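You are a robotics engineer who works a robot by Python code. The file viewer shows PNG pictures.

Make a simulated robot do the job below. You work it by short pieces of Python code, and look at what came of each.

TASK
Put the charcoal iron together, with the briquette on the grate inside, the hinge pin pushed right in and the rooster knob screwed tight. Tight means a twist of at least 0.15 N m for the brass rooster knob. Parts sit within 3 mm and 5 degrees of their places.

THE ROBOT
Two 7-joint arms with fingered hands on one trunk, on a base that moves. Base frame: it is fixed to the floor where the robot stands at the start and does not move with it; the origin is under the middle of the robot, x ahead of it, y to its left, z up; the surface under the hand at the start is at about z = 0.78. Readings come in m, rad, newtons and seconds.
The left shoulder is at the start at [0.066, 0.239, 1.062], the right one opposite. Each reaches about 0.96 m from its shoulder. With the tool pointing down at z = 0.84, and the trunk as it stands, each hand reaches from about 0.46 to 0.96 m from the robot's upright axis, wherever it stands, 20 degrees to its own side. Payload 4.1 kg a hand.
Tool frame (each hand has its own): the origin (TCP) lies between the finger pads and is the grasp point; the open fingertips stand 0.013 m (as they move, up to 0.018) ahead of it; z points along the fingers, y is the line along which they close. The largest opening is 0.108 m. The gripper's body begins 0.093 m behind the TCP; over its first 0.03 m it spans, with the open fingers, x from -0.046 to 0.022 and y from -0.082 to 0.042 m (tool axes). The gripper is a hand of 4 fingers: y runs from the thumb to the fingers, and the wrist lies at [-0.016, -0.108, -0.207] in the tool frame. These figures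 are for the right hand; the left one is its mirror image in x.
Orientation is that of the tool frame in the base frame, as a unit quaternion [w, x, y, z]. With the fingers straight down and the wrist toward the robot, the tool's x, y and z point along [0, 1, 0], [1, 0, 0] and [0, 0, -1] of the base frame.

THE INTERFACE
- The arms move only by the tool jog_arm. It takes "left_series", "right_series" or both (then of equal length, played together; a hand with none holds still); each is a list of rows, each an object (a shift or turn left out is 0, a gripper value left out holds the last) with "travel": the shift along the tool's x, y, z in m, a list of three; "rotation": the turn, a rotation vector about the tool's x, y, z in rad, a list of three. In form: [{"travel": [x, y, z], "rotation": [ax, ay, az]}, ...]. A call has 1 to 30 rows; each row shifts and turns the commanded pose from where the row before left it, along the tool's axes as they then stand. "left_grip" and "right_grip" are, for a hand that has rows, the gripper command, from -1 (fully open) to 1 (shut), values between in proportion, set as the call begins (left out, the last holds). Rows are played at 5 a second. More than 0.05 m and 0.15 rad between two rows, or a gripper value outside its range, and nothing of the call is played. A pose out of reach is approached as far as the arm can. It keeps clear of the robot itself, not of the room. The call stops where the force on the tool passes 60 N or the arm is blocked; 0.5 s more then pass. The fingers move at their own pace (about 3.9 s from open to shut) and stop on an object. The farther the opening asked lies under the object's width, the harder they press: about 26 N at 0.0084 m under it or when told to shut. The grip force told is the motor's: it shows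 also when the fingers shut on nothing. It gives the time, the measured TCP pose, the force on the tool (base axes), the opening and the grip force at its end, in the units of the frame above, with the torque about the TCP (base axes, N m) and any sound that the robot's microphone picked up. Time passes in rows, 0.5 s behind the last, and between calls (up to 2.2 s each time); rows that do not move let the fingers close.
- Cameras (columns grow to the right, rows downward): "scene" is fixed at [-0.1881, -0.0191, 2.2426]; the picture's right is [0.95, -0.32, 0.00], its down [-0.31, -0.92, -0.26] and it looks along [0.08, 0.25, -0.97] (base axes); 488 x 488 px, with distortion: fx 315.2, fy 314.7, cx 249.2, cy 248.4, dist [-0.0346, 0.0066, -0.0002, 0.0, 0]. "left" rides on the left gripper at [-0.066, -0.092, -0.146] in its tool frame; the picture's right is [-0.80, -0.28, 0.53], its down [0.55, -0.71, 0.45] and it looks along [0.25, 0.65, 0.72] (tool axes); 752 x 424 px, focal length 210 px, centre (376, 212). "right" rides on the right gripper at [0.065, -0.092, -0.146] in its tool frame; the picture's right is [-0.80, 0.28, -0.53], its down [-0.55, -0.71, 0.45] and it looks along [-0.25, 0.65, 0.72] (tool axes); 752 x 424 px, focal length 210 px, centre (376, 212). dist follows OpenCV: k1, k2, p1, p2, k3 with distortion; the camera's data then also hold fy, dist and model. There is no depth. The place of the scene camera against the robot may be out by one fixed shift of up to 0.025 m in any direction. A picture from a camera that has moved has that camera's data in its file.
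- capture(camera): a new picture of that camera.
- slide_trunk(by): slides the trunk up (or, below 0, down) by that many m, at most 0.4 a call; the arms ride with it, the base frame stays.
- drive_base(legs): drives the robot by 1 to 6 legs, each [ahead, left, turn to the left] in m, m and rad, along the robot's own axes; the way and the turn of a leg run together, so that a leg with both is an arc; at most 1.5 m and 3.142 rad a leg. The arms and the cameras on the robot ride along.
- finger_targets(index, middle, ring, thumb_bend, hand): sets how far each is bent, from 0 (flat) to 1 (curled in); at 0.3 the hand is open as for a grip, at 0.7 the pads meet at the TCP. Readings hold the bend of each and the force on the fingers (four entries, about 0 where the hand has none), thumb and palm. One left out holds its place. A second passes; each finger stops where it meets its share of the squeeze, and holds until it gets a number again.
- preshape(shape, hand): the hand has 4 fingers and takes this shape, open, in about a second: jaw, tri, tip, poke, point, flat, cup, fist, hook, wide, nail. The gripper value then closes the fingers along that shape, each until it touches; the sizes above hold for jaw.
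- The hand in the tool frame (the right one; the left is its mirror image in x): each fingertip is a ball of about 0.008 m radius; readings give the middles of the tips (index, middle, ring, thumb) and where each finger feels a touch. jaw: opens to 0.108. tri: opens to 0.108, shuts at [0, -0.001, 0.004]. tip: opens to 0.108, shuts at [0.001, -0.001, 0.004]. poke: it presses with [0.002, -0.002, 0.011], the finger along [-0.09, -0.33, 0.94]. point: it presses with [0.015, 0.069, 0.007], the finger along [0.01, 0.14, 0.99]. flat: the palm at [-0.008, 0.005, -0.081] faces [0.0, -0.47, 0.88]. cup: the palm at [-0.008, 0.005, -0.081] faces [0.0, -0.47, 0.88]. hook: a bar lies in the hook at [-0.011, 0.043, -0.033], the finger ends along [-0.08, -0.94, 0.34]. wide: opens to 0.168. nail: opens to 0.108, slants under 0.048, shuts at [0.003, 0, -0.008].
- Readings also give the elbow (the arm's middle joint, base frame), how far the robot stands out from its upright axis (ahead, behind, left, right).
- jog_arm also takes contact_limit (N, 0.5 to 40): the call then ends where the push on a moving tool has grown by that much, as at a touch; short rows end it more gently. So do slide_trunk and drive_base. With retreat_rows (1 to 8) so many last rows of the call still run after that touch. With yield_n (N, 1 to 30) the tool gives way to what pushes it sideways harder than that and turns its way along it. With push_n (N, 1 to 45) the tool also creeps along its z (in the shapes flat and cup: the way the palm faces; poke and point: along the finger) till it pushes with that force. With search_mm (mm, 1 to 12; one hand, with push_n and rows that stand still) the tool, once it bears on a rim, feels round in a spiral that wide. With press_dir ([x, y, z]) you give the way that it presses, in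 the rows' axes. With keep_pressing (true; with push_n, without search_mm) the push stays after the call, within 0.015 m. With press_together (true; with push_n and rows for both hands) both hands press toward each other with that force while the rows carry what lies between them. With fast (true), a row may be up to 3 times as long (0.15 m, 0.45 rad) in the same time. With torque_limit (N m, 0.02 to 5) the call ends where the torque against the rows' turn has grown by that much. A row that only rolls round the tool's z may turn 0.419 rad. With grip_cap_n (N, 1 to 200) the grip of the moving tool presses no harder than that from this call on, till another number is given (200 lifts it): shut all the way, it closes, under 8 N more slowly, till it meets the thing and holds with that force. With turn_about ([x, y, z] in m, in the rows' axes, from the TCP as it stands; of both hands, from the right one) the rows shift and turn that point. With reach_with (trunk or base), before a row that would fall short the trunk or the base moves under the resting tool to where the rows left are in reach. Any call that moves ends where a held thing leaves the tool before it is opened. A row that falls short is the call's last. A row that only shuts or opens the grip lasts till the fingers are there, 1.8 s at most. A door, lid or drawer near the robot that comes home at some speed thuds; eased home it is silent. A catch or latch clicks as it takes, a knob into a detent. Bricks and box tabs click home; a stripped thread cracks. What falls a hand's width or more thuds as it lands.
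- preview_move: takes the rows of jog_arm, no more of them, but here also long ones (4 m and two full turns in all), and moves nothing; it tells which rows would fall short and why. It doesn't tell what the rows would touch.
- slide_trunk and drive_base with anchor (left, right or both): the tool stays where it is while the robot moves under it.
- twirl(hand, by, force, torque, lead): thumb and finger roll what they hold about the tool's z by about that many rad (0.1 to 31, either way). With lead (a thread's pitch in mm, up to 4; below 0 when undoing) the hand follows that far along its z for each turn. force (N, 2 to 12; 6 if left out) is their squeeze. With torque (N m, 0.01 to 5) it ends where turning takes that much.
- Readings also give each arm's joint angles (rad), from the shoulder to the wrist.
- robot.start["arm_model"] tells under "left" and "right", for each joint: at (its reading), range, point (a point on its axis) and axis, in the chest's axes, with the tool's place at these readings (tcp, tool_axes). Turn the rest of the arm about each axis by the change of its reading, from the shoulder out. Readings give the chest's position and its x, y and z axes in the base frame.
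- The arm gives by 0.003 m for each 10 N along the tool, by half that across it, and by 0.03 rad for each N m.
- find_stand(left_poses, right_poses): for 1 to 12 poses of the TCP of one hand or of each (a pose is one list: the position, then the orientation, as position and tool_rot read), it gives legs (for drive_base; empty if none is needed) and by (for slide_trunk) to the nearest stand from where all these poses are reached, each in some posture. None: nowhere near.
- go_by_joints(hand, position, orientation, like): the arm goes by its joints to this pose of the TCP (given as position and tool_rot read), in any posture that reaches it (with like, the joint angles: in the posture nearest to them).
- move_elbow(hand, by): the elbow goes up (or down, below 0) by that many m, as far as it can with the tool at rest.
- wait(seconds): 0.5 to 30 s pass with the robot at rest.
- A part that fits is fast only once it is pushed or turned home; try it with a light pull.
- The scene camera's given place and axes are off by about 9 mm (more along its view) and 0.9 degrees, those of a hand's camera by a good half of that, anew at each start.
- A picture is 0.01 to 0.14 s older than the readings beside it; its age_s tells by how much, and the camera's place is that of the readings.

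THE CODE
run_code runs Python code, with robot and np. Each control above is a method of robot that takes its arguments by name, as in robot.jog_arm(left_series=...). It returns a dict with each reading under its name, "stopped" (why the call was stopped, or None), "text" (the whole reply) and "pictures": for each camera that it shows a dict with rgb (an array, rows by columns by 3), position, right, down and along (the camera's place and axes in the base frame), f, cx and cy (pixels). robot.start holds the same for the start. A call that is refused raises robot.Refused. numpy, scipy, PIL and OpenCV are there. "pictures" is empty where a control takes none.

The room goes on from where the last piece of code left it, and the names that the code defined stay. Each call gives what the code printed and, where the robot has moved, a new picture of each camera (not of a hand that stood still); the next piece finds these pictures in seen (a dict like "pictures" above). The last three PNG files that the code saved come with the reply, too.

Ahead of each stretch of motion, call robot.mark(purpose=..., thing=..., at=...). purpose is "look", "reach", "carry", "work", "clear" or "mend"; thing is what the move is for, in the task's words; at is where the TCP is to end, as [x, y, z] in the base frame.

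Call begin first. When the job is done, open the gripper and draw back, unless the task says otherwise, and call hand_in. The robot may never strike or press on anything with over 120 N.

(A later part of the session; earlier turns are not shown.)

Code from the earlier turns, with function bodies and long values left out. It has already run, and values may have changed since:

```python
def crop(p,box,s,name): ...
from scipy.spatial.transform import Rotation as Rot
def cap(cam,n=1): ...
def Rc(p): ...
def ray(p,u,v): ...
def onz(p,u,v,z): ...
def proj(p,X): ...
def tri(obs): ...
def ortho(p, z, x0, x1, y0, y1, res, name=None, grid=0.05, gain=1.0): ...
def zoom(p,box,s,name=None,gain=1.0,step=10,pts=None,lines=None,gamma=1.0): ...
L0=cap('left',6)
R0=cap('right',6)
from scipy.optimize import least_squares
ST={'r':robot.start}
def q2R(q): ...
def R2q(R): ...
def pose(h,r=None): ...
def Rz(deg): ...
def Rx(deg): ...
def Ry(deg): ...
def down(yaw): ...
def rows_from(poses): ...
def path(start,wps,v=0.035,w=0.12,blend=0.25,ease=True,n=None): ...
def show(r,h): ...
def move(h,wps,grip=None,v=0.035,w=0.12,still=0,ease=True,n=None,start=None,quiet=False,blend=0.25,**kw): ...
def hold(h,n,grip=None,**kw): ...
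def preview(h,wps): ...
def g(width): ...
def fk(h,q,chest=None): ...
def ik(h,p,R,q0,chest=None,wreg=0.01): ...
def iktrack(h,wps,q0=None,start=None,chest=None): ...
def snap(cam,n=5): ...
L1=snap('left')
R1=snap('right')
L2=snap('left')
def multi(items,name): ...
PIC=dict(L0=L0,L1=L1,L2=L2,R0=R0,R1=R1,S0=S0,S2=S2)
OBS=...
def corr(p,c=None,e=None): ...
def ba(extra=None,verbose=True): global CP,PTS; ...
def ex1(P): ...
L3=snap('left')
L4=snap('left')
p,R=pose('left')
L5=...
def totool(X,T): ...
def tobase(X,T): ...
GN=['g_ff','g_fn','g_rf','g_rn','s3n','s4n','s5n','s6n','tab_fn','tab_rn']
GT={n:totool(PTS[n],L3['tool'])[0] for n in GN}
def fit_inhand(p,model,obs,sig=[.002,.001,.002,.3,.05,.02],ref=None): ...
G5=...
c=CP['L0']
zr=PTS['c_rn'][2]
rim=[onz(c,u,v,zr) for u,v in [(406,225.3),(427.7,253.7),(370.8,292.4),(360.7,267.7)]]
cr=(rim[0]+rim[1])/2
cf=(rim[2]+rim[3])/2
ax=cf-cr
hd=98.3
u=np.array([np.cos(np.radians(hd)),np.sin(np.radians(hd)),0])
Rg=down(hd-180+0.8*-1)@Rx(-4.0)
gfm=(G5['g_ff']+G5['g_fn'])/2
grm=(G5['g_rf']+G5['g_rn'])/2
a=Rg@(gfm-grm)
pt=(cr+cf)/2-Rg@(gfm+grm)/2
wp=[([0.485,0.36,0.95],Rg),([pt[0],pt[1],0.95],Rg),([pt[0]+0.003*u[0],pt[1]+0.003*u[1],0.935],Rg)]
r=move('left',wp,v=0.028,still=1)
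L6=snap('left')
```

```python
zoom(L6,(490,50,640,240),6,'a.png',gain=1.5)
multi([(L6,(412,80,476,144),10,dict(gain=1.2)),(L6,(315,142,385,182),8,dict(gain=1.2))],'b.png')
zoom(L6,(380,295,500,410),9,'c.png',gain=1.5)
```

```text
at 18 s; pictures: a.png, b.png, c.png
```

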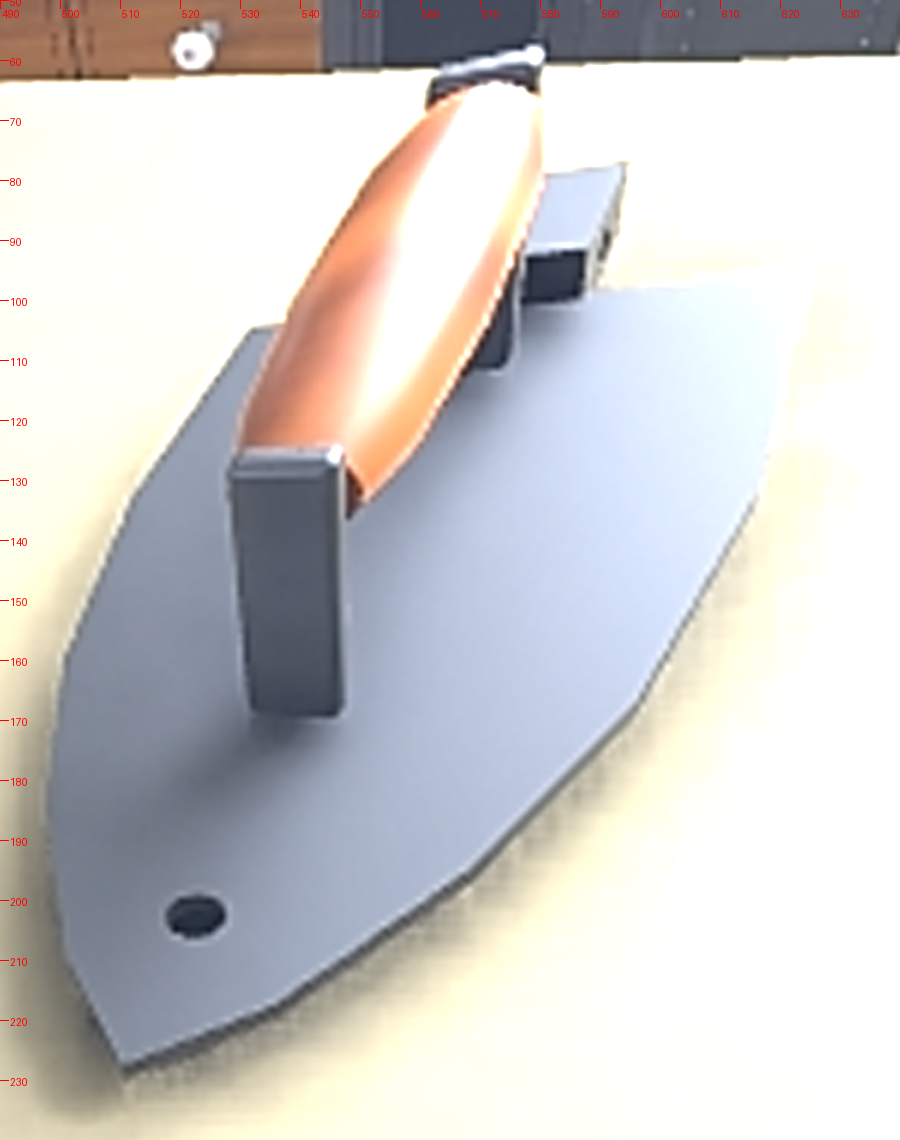

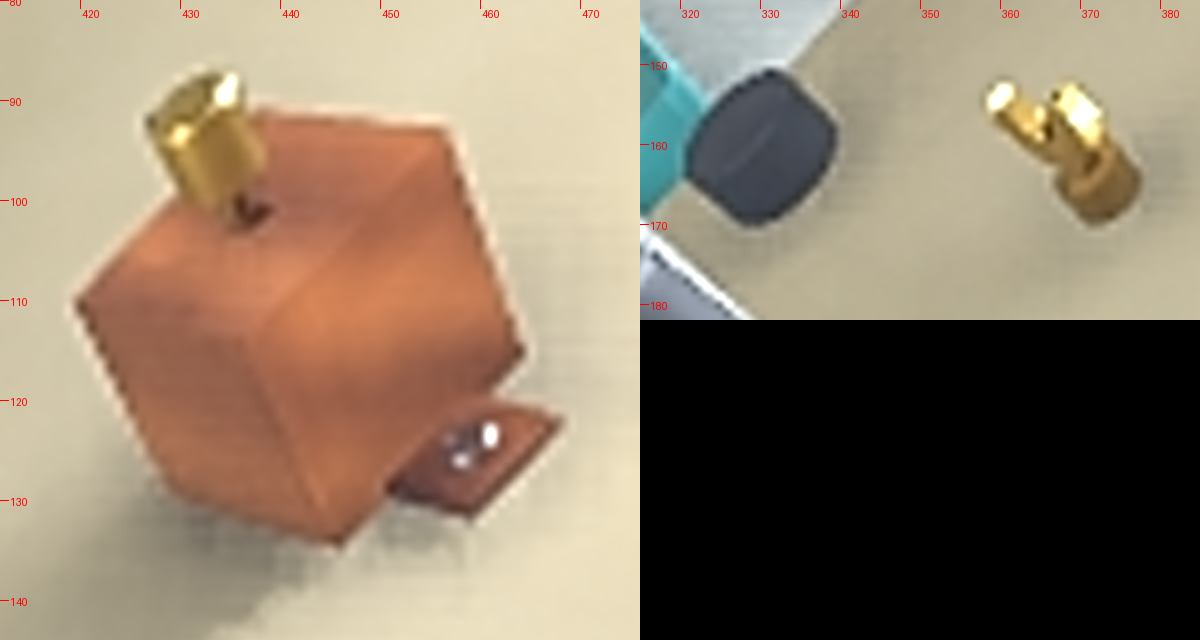

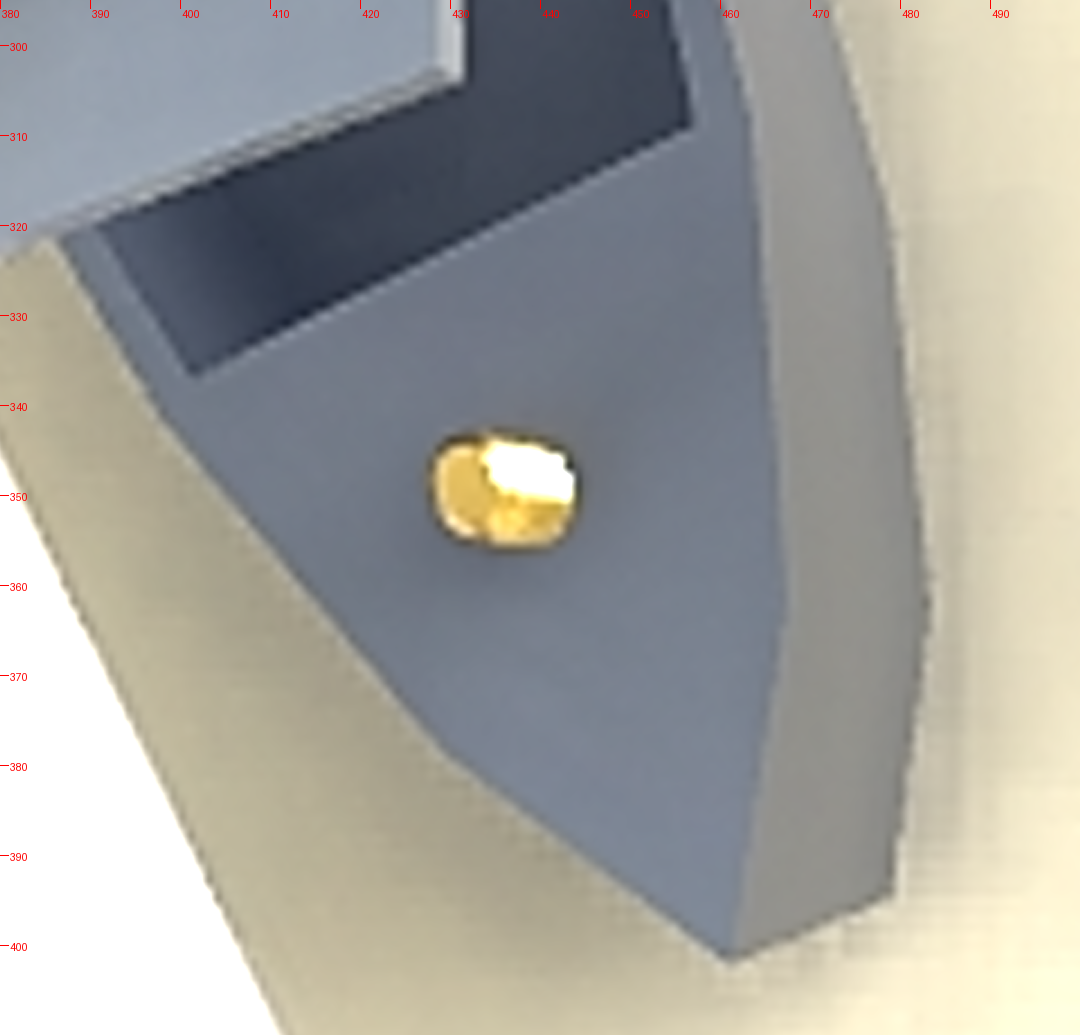

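```python
PIC['L6']=L6
def add(k,d):
    for n,uv in d.items(): OBS.setdefault(n,{})[k]=uv
add('L6',dict(c_fn=(457,309),c_ff=(401.5,337.1),lidhole=(522.5,202.6),lidtip=(510.4,226.6),lid_rr=(625.5,96),blk4=(419.4,110.1),blk2=(456.6,92.9),blk3=(436.2,113.8),ft1=(458.8,131.4),ft2=(468,121.7),briq=(326.5,157),c_n1=(430.6,230),c_n2=(448.2,266.7),nose=(461.3,402.3),stud=(432.3,349.2)))
add('L0',dict(c_n1=(409,272),c_n2=(388.6,285.5),c_rf=(406,225.3)))
add('L1',dict(c_n1=(355.6,378.5),c_n2=(335.3,408.4)))
add('S2',dict(stud=(341.2,144.8)))
def ex2(P):
    r=ex1(P)+[(P[k][2]-P['c_rn'][2])/0.0003 for k in ['c_n1','c_n2']]
    return r
ba(ex2)
x,G6=fit_inhand(L6,GT,dict(g_rn=(401.3,182.8),g_fn=(428.8,302),g_ff=(365,326.8),s3n=(401.8,212),s4n=(404.8,221.6),s5n=(408.2,232.4),s6n=(412,244.4),tab_fn=(388.5,253.5),tab_rn=(386.8,246)),sig=[.003,.002,.003,.3,.1,.1])
c=corr(L6); zr=PTS['c_rn'][2]
print({k:onz(c,*OBS[k]['L6'],zr) for k in ['c_fn','c_ff','c_n1','c_n2','nose']})
print({k:tobase(G6[k],L6['tool'])[0] for k in GN[:4]})
print(onz(CP['L0'],406,225.3,zr))
```

```text
cost 932.2909008016619 n 174
left [ 0.0026 -0.0052  0.0061 -0.0008 -0.0043  0.002 ] [0.0009 0.0009 0.0013 0.002  0.002  0.0016]
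right [ 0.0042 -0.004  -0.0033 -0.0037 -0.0027 -0.002 ] [0.0024 0.0026 0.0023 0.0048 0.0049 0.0046]
scene [-0.0037  0.0035 -0.0209 -0.0027 -0.0113 -0.0072] [0.0111 0.0107 0.0098 0.0067 0.0073 0.0053]
g_ff [0.4616 0.2188 0.8091] sd [0.0008 0.0008 0.0019] max px 0.9
g_fn [0.4024 0.2162 0.809 ] sd [0.0006 0.0008 0.0019] max px 0.5
g_rf [0.4798 0.0832 0.809 ] sd [0.0009 0.0012 0.0019] max px 0.3
g_rn [0.4002 0.0793 0.8091] sd [0.0007 0.0013 0.0019] max px 0.3
s3n [0.4076 0.1213 0.8091] sd [0.0007 0.0011 0.0019] max px 0.2
s4n [0.4068 0.1353 0.8091] sd [0.0007 0.0011 0.0019] max px 0.2
s5n [0.4059 0.1492 0.8091] sd [0.0007 0.001  0.0019] max px 0.2
s6n [0.4052 0.1633 0.8091] sd [0.0007 0.001  0.0019] max px 0.2
s3f [0.4671 0.1252 0.8093] sd [0.0008 0.0011 0.0019] max px 1.0
s4f [0.4666 0.1388 0.8092] sd [0.0008 0.001  0.0019] max px 0.4
s5f [0.4656 0.1529 0.8092] sd [0.0008 0.001  0.0019] max px 0.5
tab_fn [0.4154 0.1817 0.8364] sd [0.0008 0.0012 0.0022] max px 0.5
tab_ff [0.4525 0.1845 0.8363] sd [0.0009 0.0011 0.0022] max px 0.3
tab_rn [0.4159 0.1738 0.8364] sd [0.0008 0.0012 0.0022] max px 0.2
pin [0.3864 0.3355 0.8716] sd [0.0007 0.0008 0.0028] max px 0.2
scr1 [0.3701 0.3699 0.8038] sd [0.0006 0.0006 0.0023] max px 0.2
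scr2 [0.4    0.3014 0.8038] sd [0.0007 0.0006 0.0023] max px 0.5
blk1 [0.4186 0.3219 0.845 ] sd [0.0007 0.0007 0.002 ] max px 0.2
blk2 [0.3722 0.3021 0.8448] sd [0.0006 0.0007 0.002 ] max px 18.7
blk3 [0.3526 0.3484 0.8447] sd [0.0006 0.0006 0.002 ] max px 20.9
blk4 [0.3982 0.3684 0.8455] sd [0.0006 0.0006 0.002 ] max px 17.5
ft1 [0.3774 0.3837 0.8012] sd [0.0006 0.0006 0.0019] max px 0.1
ft2 [0.3555 0.3745 0.8015] sd [0.0006 0.0006 0.0019] max px 0.3
tcor [ 0.362  -0.0122  0.795 ] sd [0.0008 0.0053 0.0049] max px 0.1
briq [0.6824 0.2012 0.826 ] sd [0.0014 0.001  0.002 ] max px 0.4
c_rn [0.4935 0.5355 0.8587] sd [0.0007 0.0007 0.0015] max px 0.7
c_ff [0.5447 0.6819 0.8586] sd [0.0007 0.0008 0.0016] max px 0.8
c_fn [0.4838 0.6733 0.8589] sd [0.0007 0.0007 0.0016] max px 0.6
b_rn [0.491 0.531 0.795] sd [0.0019 0.0015 0.0048] max px 0.0
v1 [0.484  0.5555 0.8122] sd [0.0017 0.0016 0.0044] max px 0.0
v3 [0.4751 0.6052 0.812 ] sd [0.0015 0.0021 0.0042] max px 0.0
v4 [0.4728 0.6295 0.8141] sd [0.0015 0.0023 0.0041] max px 0.0
fl_ff [0.5442 0.6813 0.8079] sd [0.0025 0.0033 0.0049] max px 0.4
lidhole [0.3754 0.5754 0.813 ] sd [0.0007 0.0007 0.0017] max px 0.4
lidtip [0.4014 0.5976 0.8129] sd [0.0007 0.0007 0.0017] max px 0.3
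lid_rr [0.2782 0.4352 0.8133] sd [0.0017 0.0015 0.0017] max px 90.2
c_n1 [0.4802 0.5849 0.8587] sd [0.0006 0.0007 0.0016] max px 0.7
c_n2 [0.4776 0.6334 0.8587] sd [0.0007 0.0007 0.0016] max px 0.7
stud [0.5121 0.6993 0.8728] sd [0.0017 0.0009 0.0044] max px 0.4
shift [0.0005 0.0008 0.0013] rot deg [ 7.5961 -1.329   5.7029] res px [-0.   0.5  0.6  0.8  0.2 -0.5 -0.  -0.1  0.   0.1 -0.1 -0.2 -0.4 -0.2 -0.2  0.2 -0.2 -0.5]
{'c_fn': array([0.4839, 0.6733, 0.8587]), 'c_ff': array([0.5449, 0.6821, 0.8587]), 'c_n1': array([0.48  , 0.5852, 0.8587]), 'c_n2': array([0.477 , 0.6339, 0.8587]), 'nose': array([0.506 , 0.7344, 0.8587])}
{'g_ff': array([0.5475, 0.6781, 0.9152]), 'g_fn': array([0.4888, 0.6774, 0.9164]), 'g_rf': array([0.5613, 0.5435, 0.9057]), 'g_rn': array([0.4823, 0.5423, 0.9076])}
[0.5743 0.5482 0.8587]
at 18 s; pictures: none, as the robot has not moved
```

```python
del OBS['blk2']['L6']
add('L6',dict(blk1=(419.4,110.1),blk4=(436.2,113.8),blk3=(456.6,92.9),lid_rr=(531.6,104.4),lid_rl=(625.5,96)))
ba(ex2,verbose=['c_rn','c_ff','c_fn','briq','pin','blk1','blk3','blk4','lid_rr','lidhole','lidtip','g_ff','ft1'])
GT={n:totool(PTS[n],L3['tool'])[0] for n in GN}
x,G6=fit_inhand(L6,GT,dict(g_rn=(401.3,182.8),g_fn=(428.8,302),g_ff=(365,326.8),s3n=(401.8,212),s4n=(404.8,221.6),s5n=(408.2,232.4),s6n=(412,244.4),tab_fn=(388.5,253.5),tab_rn=(386.8,246)),sig=[.003,.002,.003,.3,.1,.1])
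c=corr(L6); zr=PTS['c_rn'][2]
B={k:onz(c,*OBS[k]['L6'],zr) for k in ['c_fn','c_ff','c_n1','c_n2','nose']}; B['c_rf']=onz(CP['L0'],406,225.3,zr); B['c_rn']=PTS['c_rn']
cr=(B['c_rf']+B['c_rn'])/2; cf=(B['c_fn']+B['c_ff'])/2
hdg=lambda a: np.degrees(np.arctan2(a[1],a[0]))
print(B); print(cr,cf,hdg(cf-cr),hdg(B['nose']-cr),hdg(B['c_ff']-B['c_fn']),np.linalg.norm(cf-cr))
def frame(ff,fn,rf,rn):
    # origin mid, x toward nose, z up
    o=(ff+fn+rf+rn)/4; x=(ff+fn-rf-rn); x/=np.linalg.norm(x); y=(fn+rn-ff-rf); y-=x*(x@y); y/=np.linalg.norm(y); return o,np.array([x,y,np.cross(x,y)]).T
go,gR=frame(*[G6[k] for k in GN[:4]]); T=pose('left')
print('grate now',tobase(go,T),Rot.from_matrix(T[1]@gR).as_euler('ZYX',degrees=True),np.linalg.norm(G6['g_ff']+G6['g_fn']-G6['g_rf']-G6['g_rn'])/2)
```

```text
cost 49.15992418810852 n 174
left [ 0.0028 -0.0051  0.005  -0.0003 -0.0049  0.002 ] [0.0009 0.0009 0.0013 0.0019 0.002  0.0015]
right [ 0.0039 -0.004  -0.0043 -0.0039 -0.0035 -0.0013] [0.0024 0.0026 0.0023 0.0048 0.0049 0.0046]
scene [-0.004   0.0056 -0.0167 -0.0021 -0.0097 -0.0118] [0.0111 0.0107 0.0093 0.0068 0.0073 0.005 ]
g_ff [0.4608 0.2195 0.8109] sd [0.0007 0.0008 0.0019] max px 0.8
pin [0.3856 0.336  0.8742] sd [0.0006 0.0008 0.0027] max px 0.3
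blk1 [0.4173 0.3229 0.8493] sd [0.0006 0.0006 0.0017] max px 0.3
blk3 [0.3518 0.3491 0.8492] sd [0.0005 0.0006 0.0017] max px 0.5
blk4 [0.3973 0.3689 0.8493] sd [0.0006 0.0006 0.0017] max px 0.5
ft1 [0.3769 0.3837 0.8018] sd [0.0006 0.0006 0.0019] max px 0.1
briq [0.6813 0.2019 0.8275] sd [0.0013 0.001  0.002 ] max px 0.4
c_rn [0.4931 0.5357 0.8589] sd [0.0007 0.0007 0.0015] max px 0.7
c_ff [0.5445 0.6826 0.8588] sd [0.0007 0.0007 0.0016] max px 0.9
c_fn [0.4836 0.6738 0.859 ] sd [0.0007 0.0007 0.0016] max px 0.5
lidhole [0.3747 0.5752 0.8115] sd [0.0006 0.0007 0.0016] max px 0.2
lidtip [0.4008 0.5976 0.8116] sd [0.0007 0.0007 0.0016] max px 0.3
lid_rr [0.2805 0.4323 0.8115] sd [0.0006 0.0006 0.0016] max px 0.2
shift [-0.0004 -0.0004 -0.001 ] rot deg [ 7.5517 -1.2481  5.6899] res px [-0.   0.5  0.5  0.8  0.2 -0.6 -0.  -0.1  0.   0.1 -0.1 -0.2 -0.4 -0.2 -0.2  0.2 -0.2 -0.5]
{'c_fn': array([0.4837, 0.6737, 0.8589]), 'c_ff': array([0.5449, 0.6826, 0.8589]), 'c_n1': array([0.4797, 0.5854, 0.8589]), 'c_n2': array([0.4767, 0.6342, 0.8589]), 'nose': array([0.5057, 0.735 , 0.8589]), 'c_rf': array([0.5742, 0.5481, 0.8589]), 'c_rn': array([0.4931, 0.5357, 0.8589])}
[0.5337 0.5419 0.8589] [0.5143 0.6782 0.8589] 98.11168359294001 98.2322916580207 8.283237878277708 0.13763003130449633
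grate now [[0.5201 0.6102 0.911 ]] [91.5384 -3.8171  1.1544] 0.13603442403132496
at 18 s; pictures: none, as the robot has not moved
```

```python
hd=98.2; u=np.array([np.cos(np.radians(hd)),np.sin(np.radians(hd)),0]); cc=(cr+cf)/2
def tool_for(o_t,R_t,o,R): Rt=R@R_t.T; return np.array(o)-Rt@o_t,Rt
tg=tool_for(go,gR,[cc[0],cc[1],0.877],Rz(hd)@Ry(-3.8))
r=move('left',[tg],v=0.008,w=0.025,still=1)
L7=snap('left')
zoom(corr(L7),(330,160,470,350),6,'a.png',gain=1.6,pts=list(B.values())+[tobase(G6[k],L7['tool'])[0] for k in GN])
```

```text
t 20.4 stopped: None
 pos [0.5207 0.6383 0.9015] y [ 0.2333 -0.9701  0.0673] z [ 0.0393 -0.0598 -0.9974]
 F [-0.7, 0.0, -3.2] T [0.07, 0.02, 0.0] w 0.0038 gf 25.9 ff [13.0, 10.1, 0.0, 0.1, 22.7, 0.0]
 q [0.436, 1.326, -0.136, 1.159, 1.991, -1.686, -1.475] tips [[-0.0112, 0.0099, 0.0042], [0.0099, 0.0098, 0.0041], [0.0266, -0.0041, -0.0713], [-0.0007, -0.0132, 0.0029]]
  left_touch : [[-0.0096, 0.0042, 0.0039], [0.011, 0.005, 0.0031], None, [-0.0013, -0.008, 0.0035]]
  left joints allow a turn about the tool's z of : [1.745, -1.222]
at 20 s; pictures: scene, left, a.png
```

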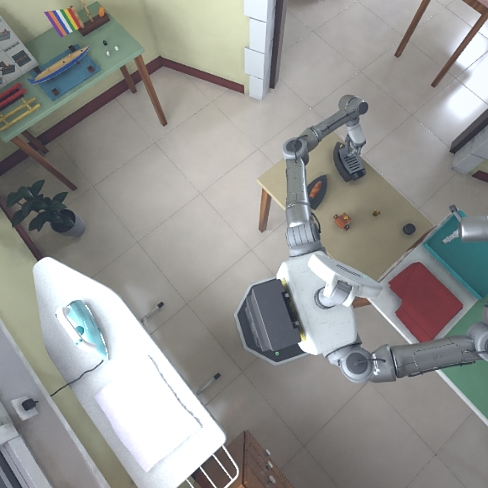

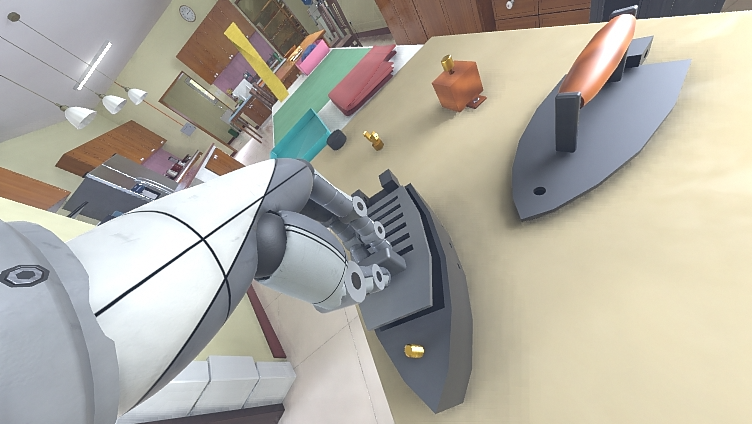

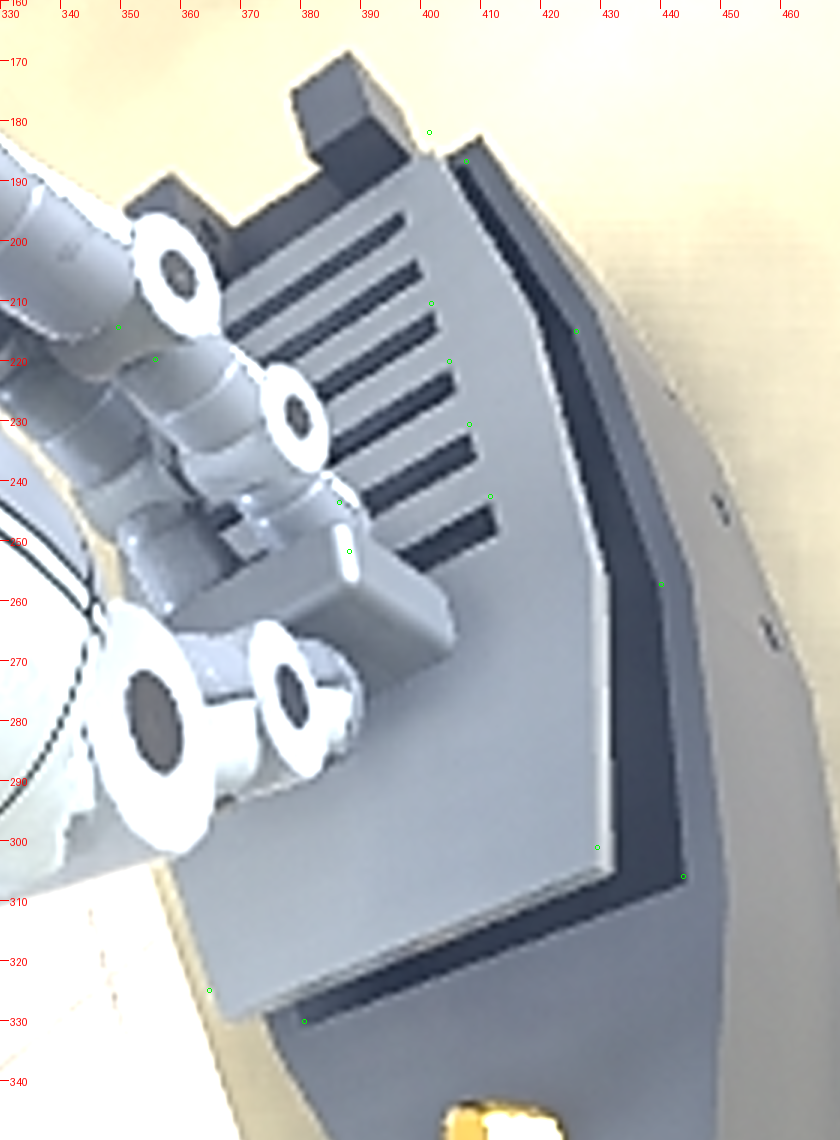

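```python
x,G7=fit_inhand(L7,GT,dict(g_rn=(402.3,184.2),g_fn=(429.6,303.7),g_ff=(366.8,329.8),s3n=(402.5,213.4),s4n=(405.4,223.2),s5n=(408.8,234.2),s6n=(412.4,246.3),tab_fn=(388.5,255.5),tab_rn=(387,248)),sig=[.003,.002,.003,.3,.1,.1])
go,gR=frame(*[G7[k] for k in GN[:4]]); T=pose('left')
print('grate now',tobase(go,T),Rot.from_matrix(T[1]@gR).as_euler('ZYX',degrees=True))
c=corr(L7)
o7=dict(c_fn=(444.2,307),c_ff=(380.8,331),c_n1=(425.8,215.3),c_n2=(440,257.7),c_rn=(407.4,186.8))
for k,uv in o7.items(): print(k,onz(c,*uv,zr)-B[k])
print(cc)
```

```text
shift [ 0.0013 -0.0024  0.0015] rot deg [ 8.2333 -2.9625  5.296 ] res px [-0.4  0.7  0.7  1.1  0.1 -0.9  0.   0.1  0.1  0.1  0.  -0.4 -0.  -0.5 -0.2  0.2 -0.4 -0.4]
grate now [[0.5252 0.6127 0.8748]] [98.0491 -4.477   1.6102]
c_fn [-0.      0.0007  0.    ]
c_ff [-0.      0.0006  0.    ]
c_n1 [0.0003 0.     0.    ]
c_n2 [0.0002 0.0002 0.    ]
c_rn [ 0.0004 -0.0003  0.    ]
[0.524  0.6101 0.8589]
at 20 s; pictures: none, as the robot has not moved
```

```python
p,R=pose('left')
d=np.array([-0.0004,-0.0016,0])
r=move('left',[(p+d+[0,0,-0.003],R),(p+d+[0,0,-0.056],R)],v=0.005,ease=False,contact_limit=5)
L8=snap('left')
zoom(corr(L8),(320,130,480,350),5,'a.png',gain=1.8,pts=list(B.values()))
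```

```text
t 22.0 stopped: stopped in row 6 (left hand): the force on the tool changed by as much as was asked; the commanded pose now lies on the row's line, as far along as the tool got
 pos [0.5199 0.6364 0.8855] y [ 0.2311 -0.9703  0.0717] z [ 0.0437 -0.0633 -0.997 ]
 F [-0.1, -1.0, -1.6] T [0.02, -0.01, -0.04] w 0.0051 gf 25.8 ff [12.2, 11.8, 0.0, 0.0, 23.2, 0.0]
 q [0.421, 1.307, -0.136, 1.157, 1.979, -1.67, -1.492] tips [[-0.0064, 0.0091, 0.0036], [0.0078, 0.0084, 0.0029], [0.0266, -0.0041, -0.0713], [-0.0007, -0.0132, 0.0029]]
  left_touch : [[-0.006, 0.0041, 0.0047], [0.0079, 0.0042, 0.0021], None, [-0.0003, -0.0081, 0.0037]]
  left joints allow a turn about the tool's z of : [1.745, -1.222]
  stopped in row 6 (left hand) : the force on the tool changed by as much as was asked; the commanded pose now lies on the row's line, as far along as the tool got
at 22 s; pictures: scene, left, a.png
```

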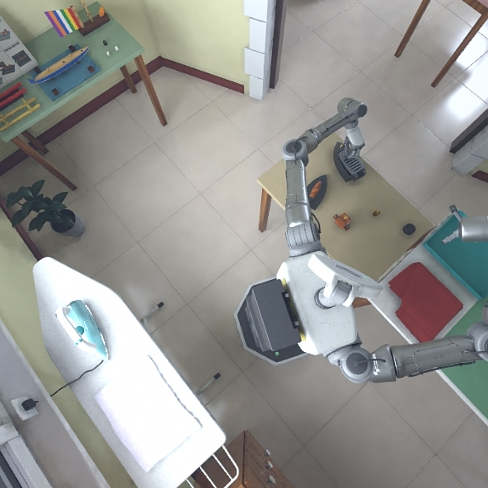

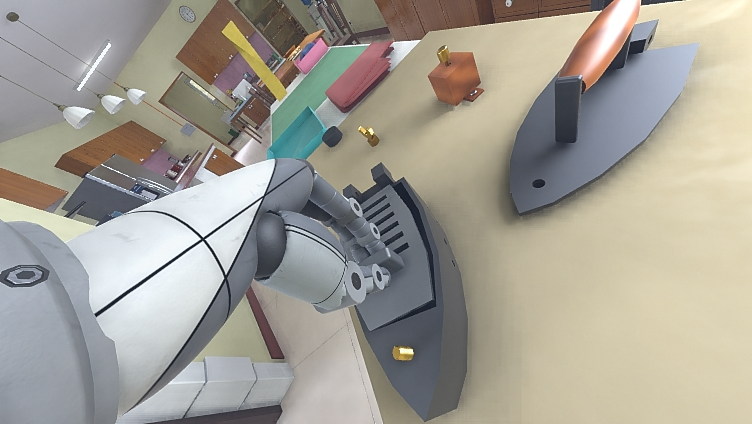

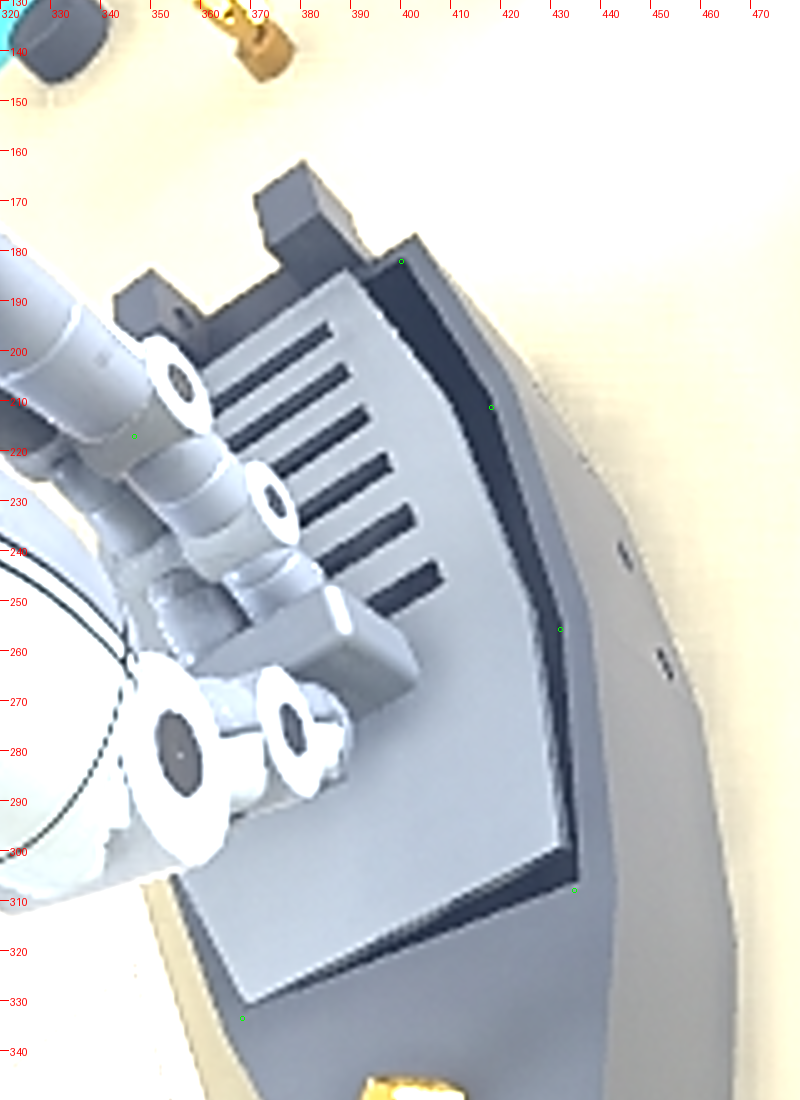

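```python
x,G8=fit_inhand(L8,GT,dict(g_rn=(389.3,183.6),g_fn=(431.5,298.5),g_ff=(369.6,330.4),s3n=(393.4,212.5),s4n=(397.9,222),s5n=(402.8,232.4),s6n=(408.1,244),tab_fn=(389.3,255.3),tab_rn=(386.3,248.2)),sig=[.001,.001,.001,.3,.1,.1])
go,gR=frame(*[G8[k] for k in GN[:4]]); T=pose('left')
print('grate now',tobase(go,T),Rot.from_matrix(T[1]@gR).as_euler('ZYX',degrees=True))
print({k:tobase(G8[k],T)[0] for k in GN[:4]})
c=corr(L8)
o8=dict(c_fn=(435.5,306.3),c_n1=(418.3,211),c_n2=(432.3,255),c_rn=(400.2,181.3))
for k,uv in o8.items(): print(k,B[k],onz(c,*uv,zr)-B[k])
print(L8['position'],totool(L8['position'],L8['tool']),totool(L7['position'],L7['tool']))
zoom(corr(L8),(330,150,450,345),7,'a.png',gain=1.5,gamma=0.7)
print(r['text'])
```

```text
shift [ 0.0006 -0.0011  0.0015] rot deg [ 2.4974  0.9287 -0.089 ] res px [ 0.   0.4  1.1  0.9 -0.1 -0.7  0.1 -0.  -0.1  0.  -0.3 -0.1 -0.5 -0.2 -0.3  0.2 -0.2 -0.7]
grate now [[0.5287 0.6078 0.8619]] [103.4183   1.5005  -2.5255]
{'g_ff': array([0.5417, 0.6804, 0.8615]), 'g_fn': array([0.4841, 0.6675, 0.8588]), 'g_rf': array([0.5832, 0.5505, 0.8654]), 'g_rn': array([0.5058, 0.5329, 0.862 ])}
c_fn [0.4837 0.6737 0.8589] [-0.0007 -0.0011  0.    ]
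c_n1 [0.4797 0.5854 0.8589] [-0.0001 -0.0006  0.    ]
c_n2 [0.4767 0.6342 0.8589] [-0.0004 -0.0007  0.    ]
c_rn [0.4931 0.5357 0.8589] [-0.0002 -0.0017  0.    ]
[0.4283 0.7178 1.0224] [[-0.0662 -0.0903 -0.1456]] [[-0.0651 -0.0924 -0.145 ]]
time_s: 22.0
left_position: [0.5199, 0.6364, 0.8855]
left_tool_rot: [0.034, 0.992, 0.117, 0.018]
left_ft_force: [-0.1, -1.0, -1.6]
left_ft_torque: [0.02, -0.01, -0.04]
left_grip_width: 0.0051
left_gripper_force: 25.8
left_shape: tri
left_bend: [0.7, 0.7, 1.0, 0.67]
left_finger forces: [12.2, 11.8, 0.0, 0.0, 23.2, 0.0]
left_fingertips: [[-0.0064, 0.0091, 0.0036], [0.0078, 0.0084, 0.0029], [0.0266, -0.0041, -0.0713], [-0.0007, -0.0132, 0.0029]]
left_touch: [[-0.006, 0.0041, 0.0047], [0.0079, 0.0042, 0.0021], -, [-0.0003, -0.0081, 0.0037]]
left_joint angles: [0.421, 1.307, -0.136, 1.157, 1.979, -1.67, -1.492]
left_elbow: [0.1933, 0.5963, 1.0882]
right_position: [0.625, 0.0702, 1.1768]
right_tool_rot: [0.0, 0.707, 0.707, -0.001]
right_ft_force: [0.6, -0.3, 0.1]
right_ft_torque: [0.02, -0.01, -0.02]
right_grip_width: 0.1079
right_gripper_force: 0.1
right_shape: jaw
right_bend: [0.3, 0.3, 0.3, 0.3]
right_finger forces: [0.1, 0.0, 0.0, 0.0, 0.0, 0.0]
right_fingertips: [[0.009, 0.0609, 0.0036], [-0.0095, 0.062, 0.0044], [-0.0277, 0.0622, 0.0004], [-0.0064, -0.0616, 0.0019]]
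right_joint angles: [1.841, 0.569, -1.087, 1.41, -1.894, 1.648, -1.951]
right_elbow: [0.451, -0.2714, 1.3184]
left joints allow a turn about the tool's z of: [1.745, -1.222]
trunk travel left (down, up): [-0.669, 0.271]
robot x, y, heading: [0.0, 0.0007, -0.003]
stands out: [0.707, 0.289, 0.814, 0.337]
chest position: [0.0043, 0.003, 1.1604]
chest axes: [[1.0, -0.0001, -0.0041], [0.0001, 1.0, -0.0026], [0.0041, 0.0026, 1.0]]
stopped in row 6 (left hand): the force on the tool changed by as much as was asked; the commanded pose now lies on the row's line, as far along as the tool got
at 22 s; pictures: a.png
```

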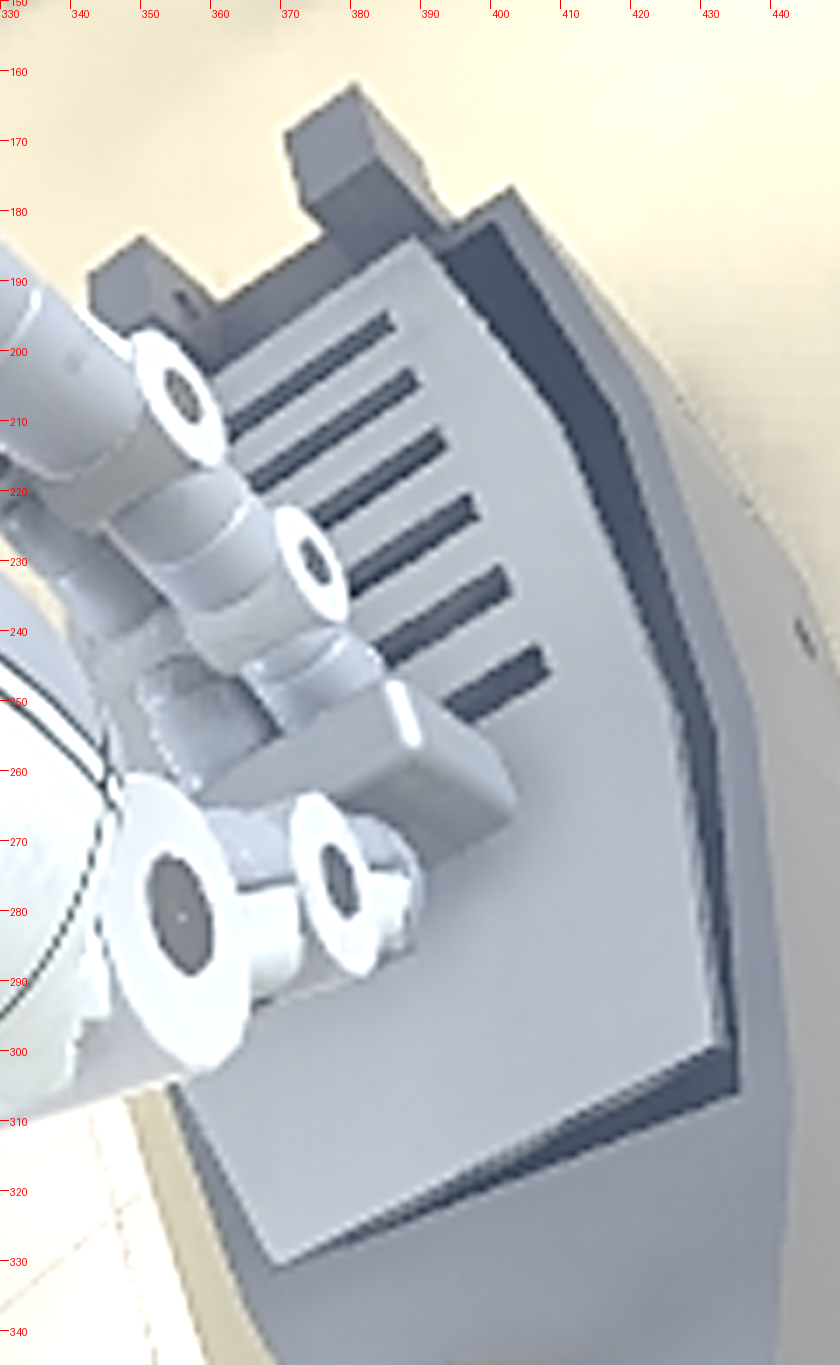

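```python
rr=robot.capture(camera='left'); print(rr.keys()); print(rr['text'][:400])
def snap(cam,n=5):
    p=cap(cam,n); p['cam']=cam
    if cam!='scene':
        # tool pose consistent with the camera's pose
        U,_,Vt=np.linalg.svd(Rc(p)); R=(U@Vt)@CM[cam][1].T
        p['tool']=(np.array(p['position'])-R@CM[cam][0],R); p['tips']=np.array(ST['r'][cam+'_fingertips'])
    return p
CM={}
for cam,ps in (('left',[L0,L1,L2,L3,L4,L5,L6,L7]),('right',[R0,R1])):
    t=np.array([totool(p['position'],p['tool'])[0] for p in ps]); Rs=Rot.from_matrix(np.array([p['tool'][1].T@Rc(p) for p in ps]))
    print(t,(Rs*Rs[0].inv()).as_rotvec())
    CM[cam]=(t[0],Rs[0].as_matrix())
q=snap('left',1); print(q['tool'],pose('left'))
```

```text
dict_keys(['stopped', 'text', 'taken', 'pictures'])
taken
[[-0.0662 -0.0926 -0.145 ]
 [-0.065  -0.091  -0.145 ]
 [-0.0654 -0.0906 -0.1451]
 [-0.0669 -0.0911 -0.1454]
 [-0.067  -0.0909 -0.1455]
 [-0.0674 -0.0909 -0.1458]
 [-0.0662 -0.0915 -0.1468]
 [-0.0651 -0.0924 -0.145 ]] [[ 0.      0.      0.    ]
 [ 0.0014  0.0009  0.002 ]
 [ 0.0003  0.0017  0.003 ]
 [ 0.0008  0.0022  0.0034]
 [ 0.0021  0.0024  0.0032]
 [ 0.0026  0.0009  0.003 ]
 [ 0.0013  0.0014  0.0024]
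 [-0.0023  0.0009  0.002 ]]
[[ 0.0646 -0.0922 -0.1472]
 [ 0.0648 -0.0911 -0.1456]] [[ 0.      0.      0.    ]
 [-0.0006  0.     -0.0011]]
(array([0.5199, 0.6342, 0.886 ]), array([[ 0.9722,  0.2305,  0.0406],
       [ 0.2327, -0.9705, -0.0629],
       [ 0.0249,  0.0706, -0.9972]])) (array([0.5199, 0.6364, 0.8855]), array([[ 0.972 ,  0.2311,  0.0437],
       [ 0.2335, -0.9703, -0.0633],
       [ 0.0278,  0.0717, -0.997 ]]))
at 22 s; pictures: none, as the robot has not moved
```

```python
for cam,ps in (('left',[L0,L1,L2,L3,L4,L5,L6,L7,L8]),('right',[R0,R1])):
    t=np.array([totool(p['position'],p['tool'])[0] for p in ps]); Rs=Rot.from_matrix(np.array([p['tool'][1].T@Rc(p) for p in ps]))
    CM[cam]=(t.mean(0),Rs.mean().as_matrix())
def fuse(p):
    if p.get('fused') or p['cam']=='scene': return p
    cam=p['cam']; U,_,Vt=np.linalg.svd(Rc(p)); R=(U@Vt)@CM[cam][1].T; t=np.array(p['position'])-R@CM[cam][0]
    R=Rot.from_matrix(np.array([R,p['tool'][1]])).mean().as_matrix(); t=(t+p['tool'][0])/2
    p['tool']=(t,R); p['position']=t+R@CM[cam][0]; p['right'],p['down'],p['along']=(R@CM[cam][1]).T; p['fused']=True
    return p
def snap(cam,n=5):
    p=cap(cam,n); p['cam']=cam
    if cam!='scene': p['tool']=pose(cam); p['tips']=np.array(ST['r'][cam+'_fingertips'])
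    return fuse(p)
for p in [L0,L1,L2,L3,L4,L5,L6,L7,L8,R0,R1]: fuse(p)
tg=tool_for(go,gR,[0.5236,0.6094,0.862],Rz(hd)@Ry(0.0)@Rx(-0.8))
print(tg[0]-pose('left')[0])
r=move('left',[tg],v=0.003,w=0.02,still=2,contact_limit=8)
L9=snap('left')
zoom(corr(L9),(330,150,450,345),6,'a.png',gain=1.5,gamma=0.7)
```

```text
[-0.0017  0.0017  0.0009]
t 24.5 stopped: None
 pos [0.5194 0.638  0.8856] y [ 0.1536 -0.9874  0.0374] z [-0.0031 -0.0383 -0.9993]
 F [-0.9, -0.7, -3.5] T [0.13, 0.06, -0.01] w 0.004 gf 26.3 ff [12.8, 9.9, 0.0, 0.1, 21.9, 0.0]
 q [0.497, 1.29, -0.188, 1.11, 1.934, -1.759, -1.539] tips [[-0.0084, 0.0088, 0.005], [0.0095, 0.01, 0.0037], [0.0266, -0.0041, -0.0713], [-0.0007, -0.0132, 0.0029]]
  left_mean force : [0.05, -0.62, -3.38]
  left_touch : [[-0.0091, 0.0053, 0.0045], [0.0095, 0.0047, 0.0028], None, [-0.0003, -0.0066, 0.0045]]
  right_mean force : [-0.11, 0.1, 0.2]
  left joints allow a turn about the tool's z of : [1.571, -4.189]
at 24 s; pictures: scene, left, a.png
```

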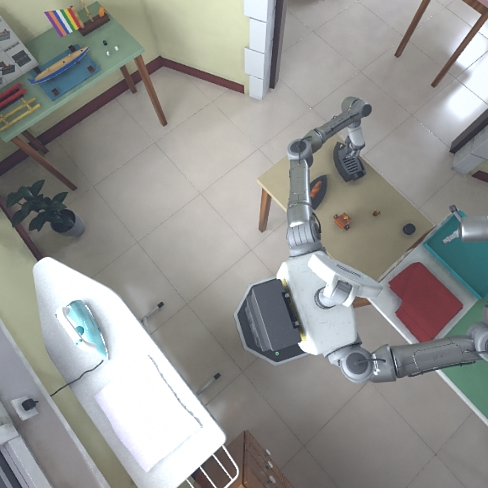

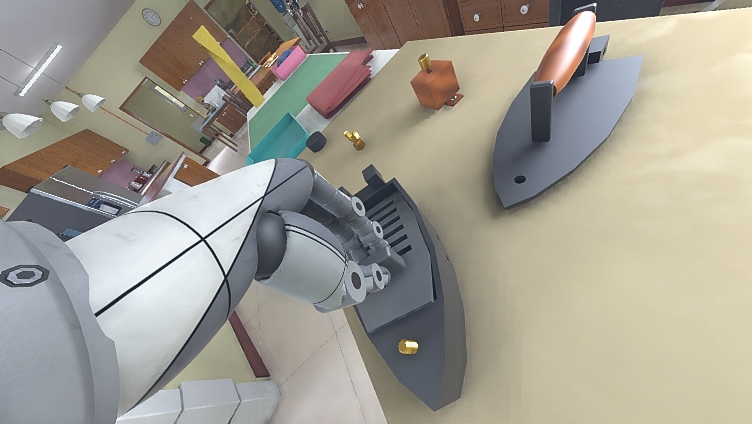

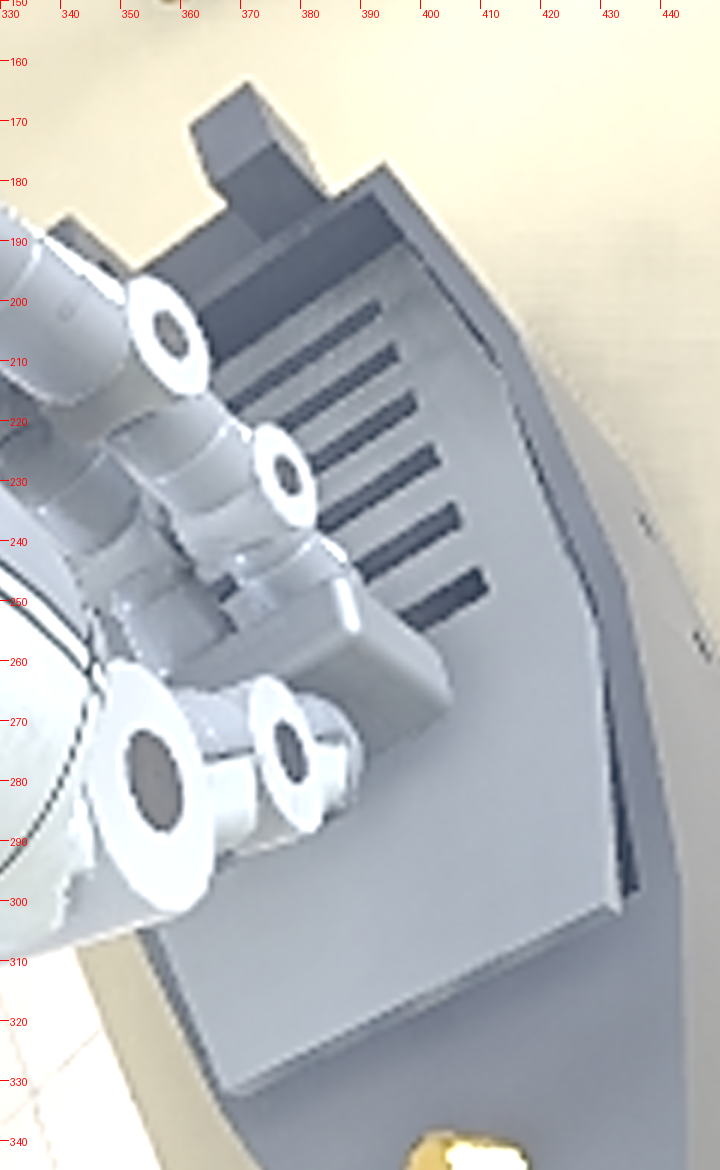

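```python
x,G9=fit_inhand(L9,GT,dict(g_rn=(397.5,190),g_fn=(430.8,300),g_ff=(367,331.3),s3n=(398.8,216.5),s4n=(402.6,225.3),s5n=(406.3,235.3),s6n=(410.7,246.3),tab_fn=(388.5,253.8),tab_rn=(386.8,246.6)),sig=[.001,.001,.001,.3,.1,.1])
go,gR=frame(*[G9[k] for k in GN[:4]]); T=L9['tool']
print('grate now',tobase(go,T),Rot.from_matrix(T[1]@gR).as_euler('ZYX',degrees=True))
c=corr(L9)
o9=dict(c_fn=(436.5,298.5),c_rn=(392.2,182))
Bm=Rz(hd)
for k,uv in o9.items(): print(k,onz(c,*uv,zr)-B[k],(onz(c,*uv,zr)-cc)@Bm)
print({k:(tobase(G9[k],T)[0]-cc)@Bm for k in GN[:4]})
```

```text
shift [ 0.0005 -0.0011  0.0015] rot deg [10.3007 -0.1086  0.9767] res px [-0.3  0.3  0.6  0.8  0.  -0.5  0.3  0.1 -0.1  0.1  0.  -0.2 -0.2 -0.3 -0.1 -0.1 -0.5 -0.4]
grate now [[0.5226 0.6125 0.8574]] [97.5802 -8.218   0.7697]
c_fn [-0.001  -0.0007  0.    ] [0.0682 0.032  0.    ]
c_rn [-0.0011 -0.0006  0.    ] [-0.0696  0.0423  0.    ]
{'g_ff': array([ 0.0692, -0.0293,  0.0079]), 'g_fn': array([0.0706, 0.0298, 0.0087]), 'g_rf': array([-0.0655, -0.038 , -0.0118]), 'g_rn': array([-0.0639,  0.0414, -0.0105])}
at 24 s; pictures: none, as the robot has not moved
```

```python
p,R=pose('left'); d=-0.0026*u
R2=Rot.from_rotvec(np.radians(2.5)*Bm[:,1]).as_matrix()@R
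r=move('left',[(p+d+[0,0,-0.001],R),(p+d+[0,0,-0.02],R2),(p+d+[0,0,-0.045],R2)],v=0.004,ease=False,contact_limit=6)
L10=snap('left')
zoom(corr(L10),(300,130,450,370),5,'a.png',gain=1.5,gamma=0.7)
```

```text
t 27.7 stopped: stopped in row 12 (left hand): the force on the tool changed by as much as was asked; the commanded pose now lies on the row's line, as far along as the tool got
 pos [0.5179 0.6361 0.8445] y [ 0.1515 -0.9847  0.0855] z [ 0.0045 -0.0858 -0.9963]
 F [0.1, -0.3, -1.1] T [0.06, 0.04, -0.02] w 0.0054 gf 25.8 ff [14.0, 11.5, 0.1, 0.1, 25.2, 0.0]
 q [0.492, 1.223, -0.192, 1.019, 1.911, -1.754, -1.623] tips [[-0.0068, 0.0078, 0.0031], [0.007, 0.0091, 0.0032], [0.0266, -0.0041, -0.0713], [-0.0007, -0.0132, 0.0029]]
  left_touch : [[-0.007, 0.0045, 0.0027], [0.0074, 0.0038, 0.001], None, [0.0004, -0.0082, 0.0045]]
  left joints allow a turn about the tool's z of : [1.571, -4.189]
  stopped in row 12 (left hand) : the force on the tool changed by as much as was asked; the commanded pose now lies on the row's line, as far along as the tool got
at 28 s; pictures: scene, left, a.png
```

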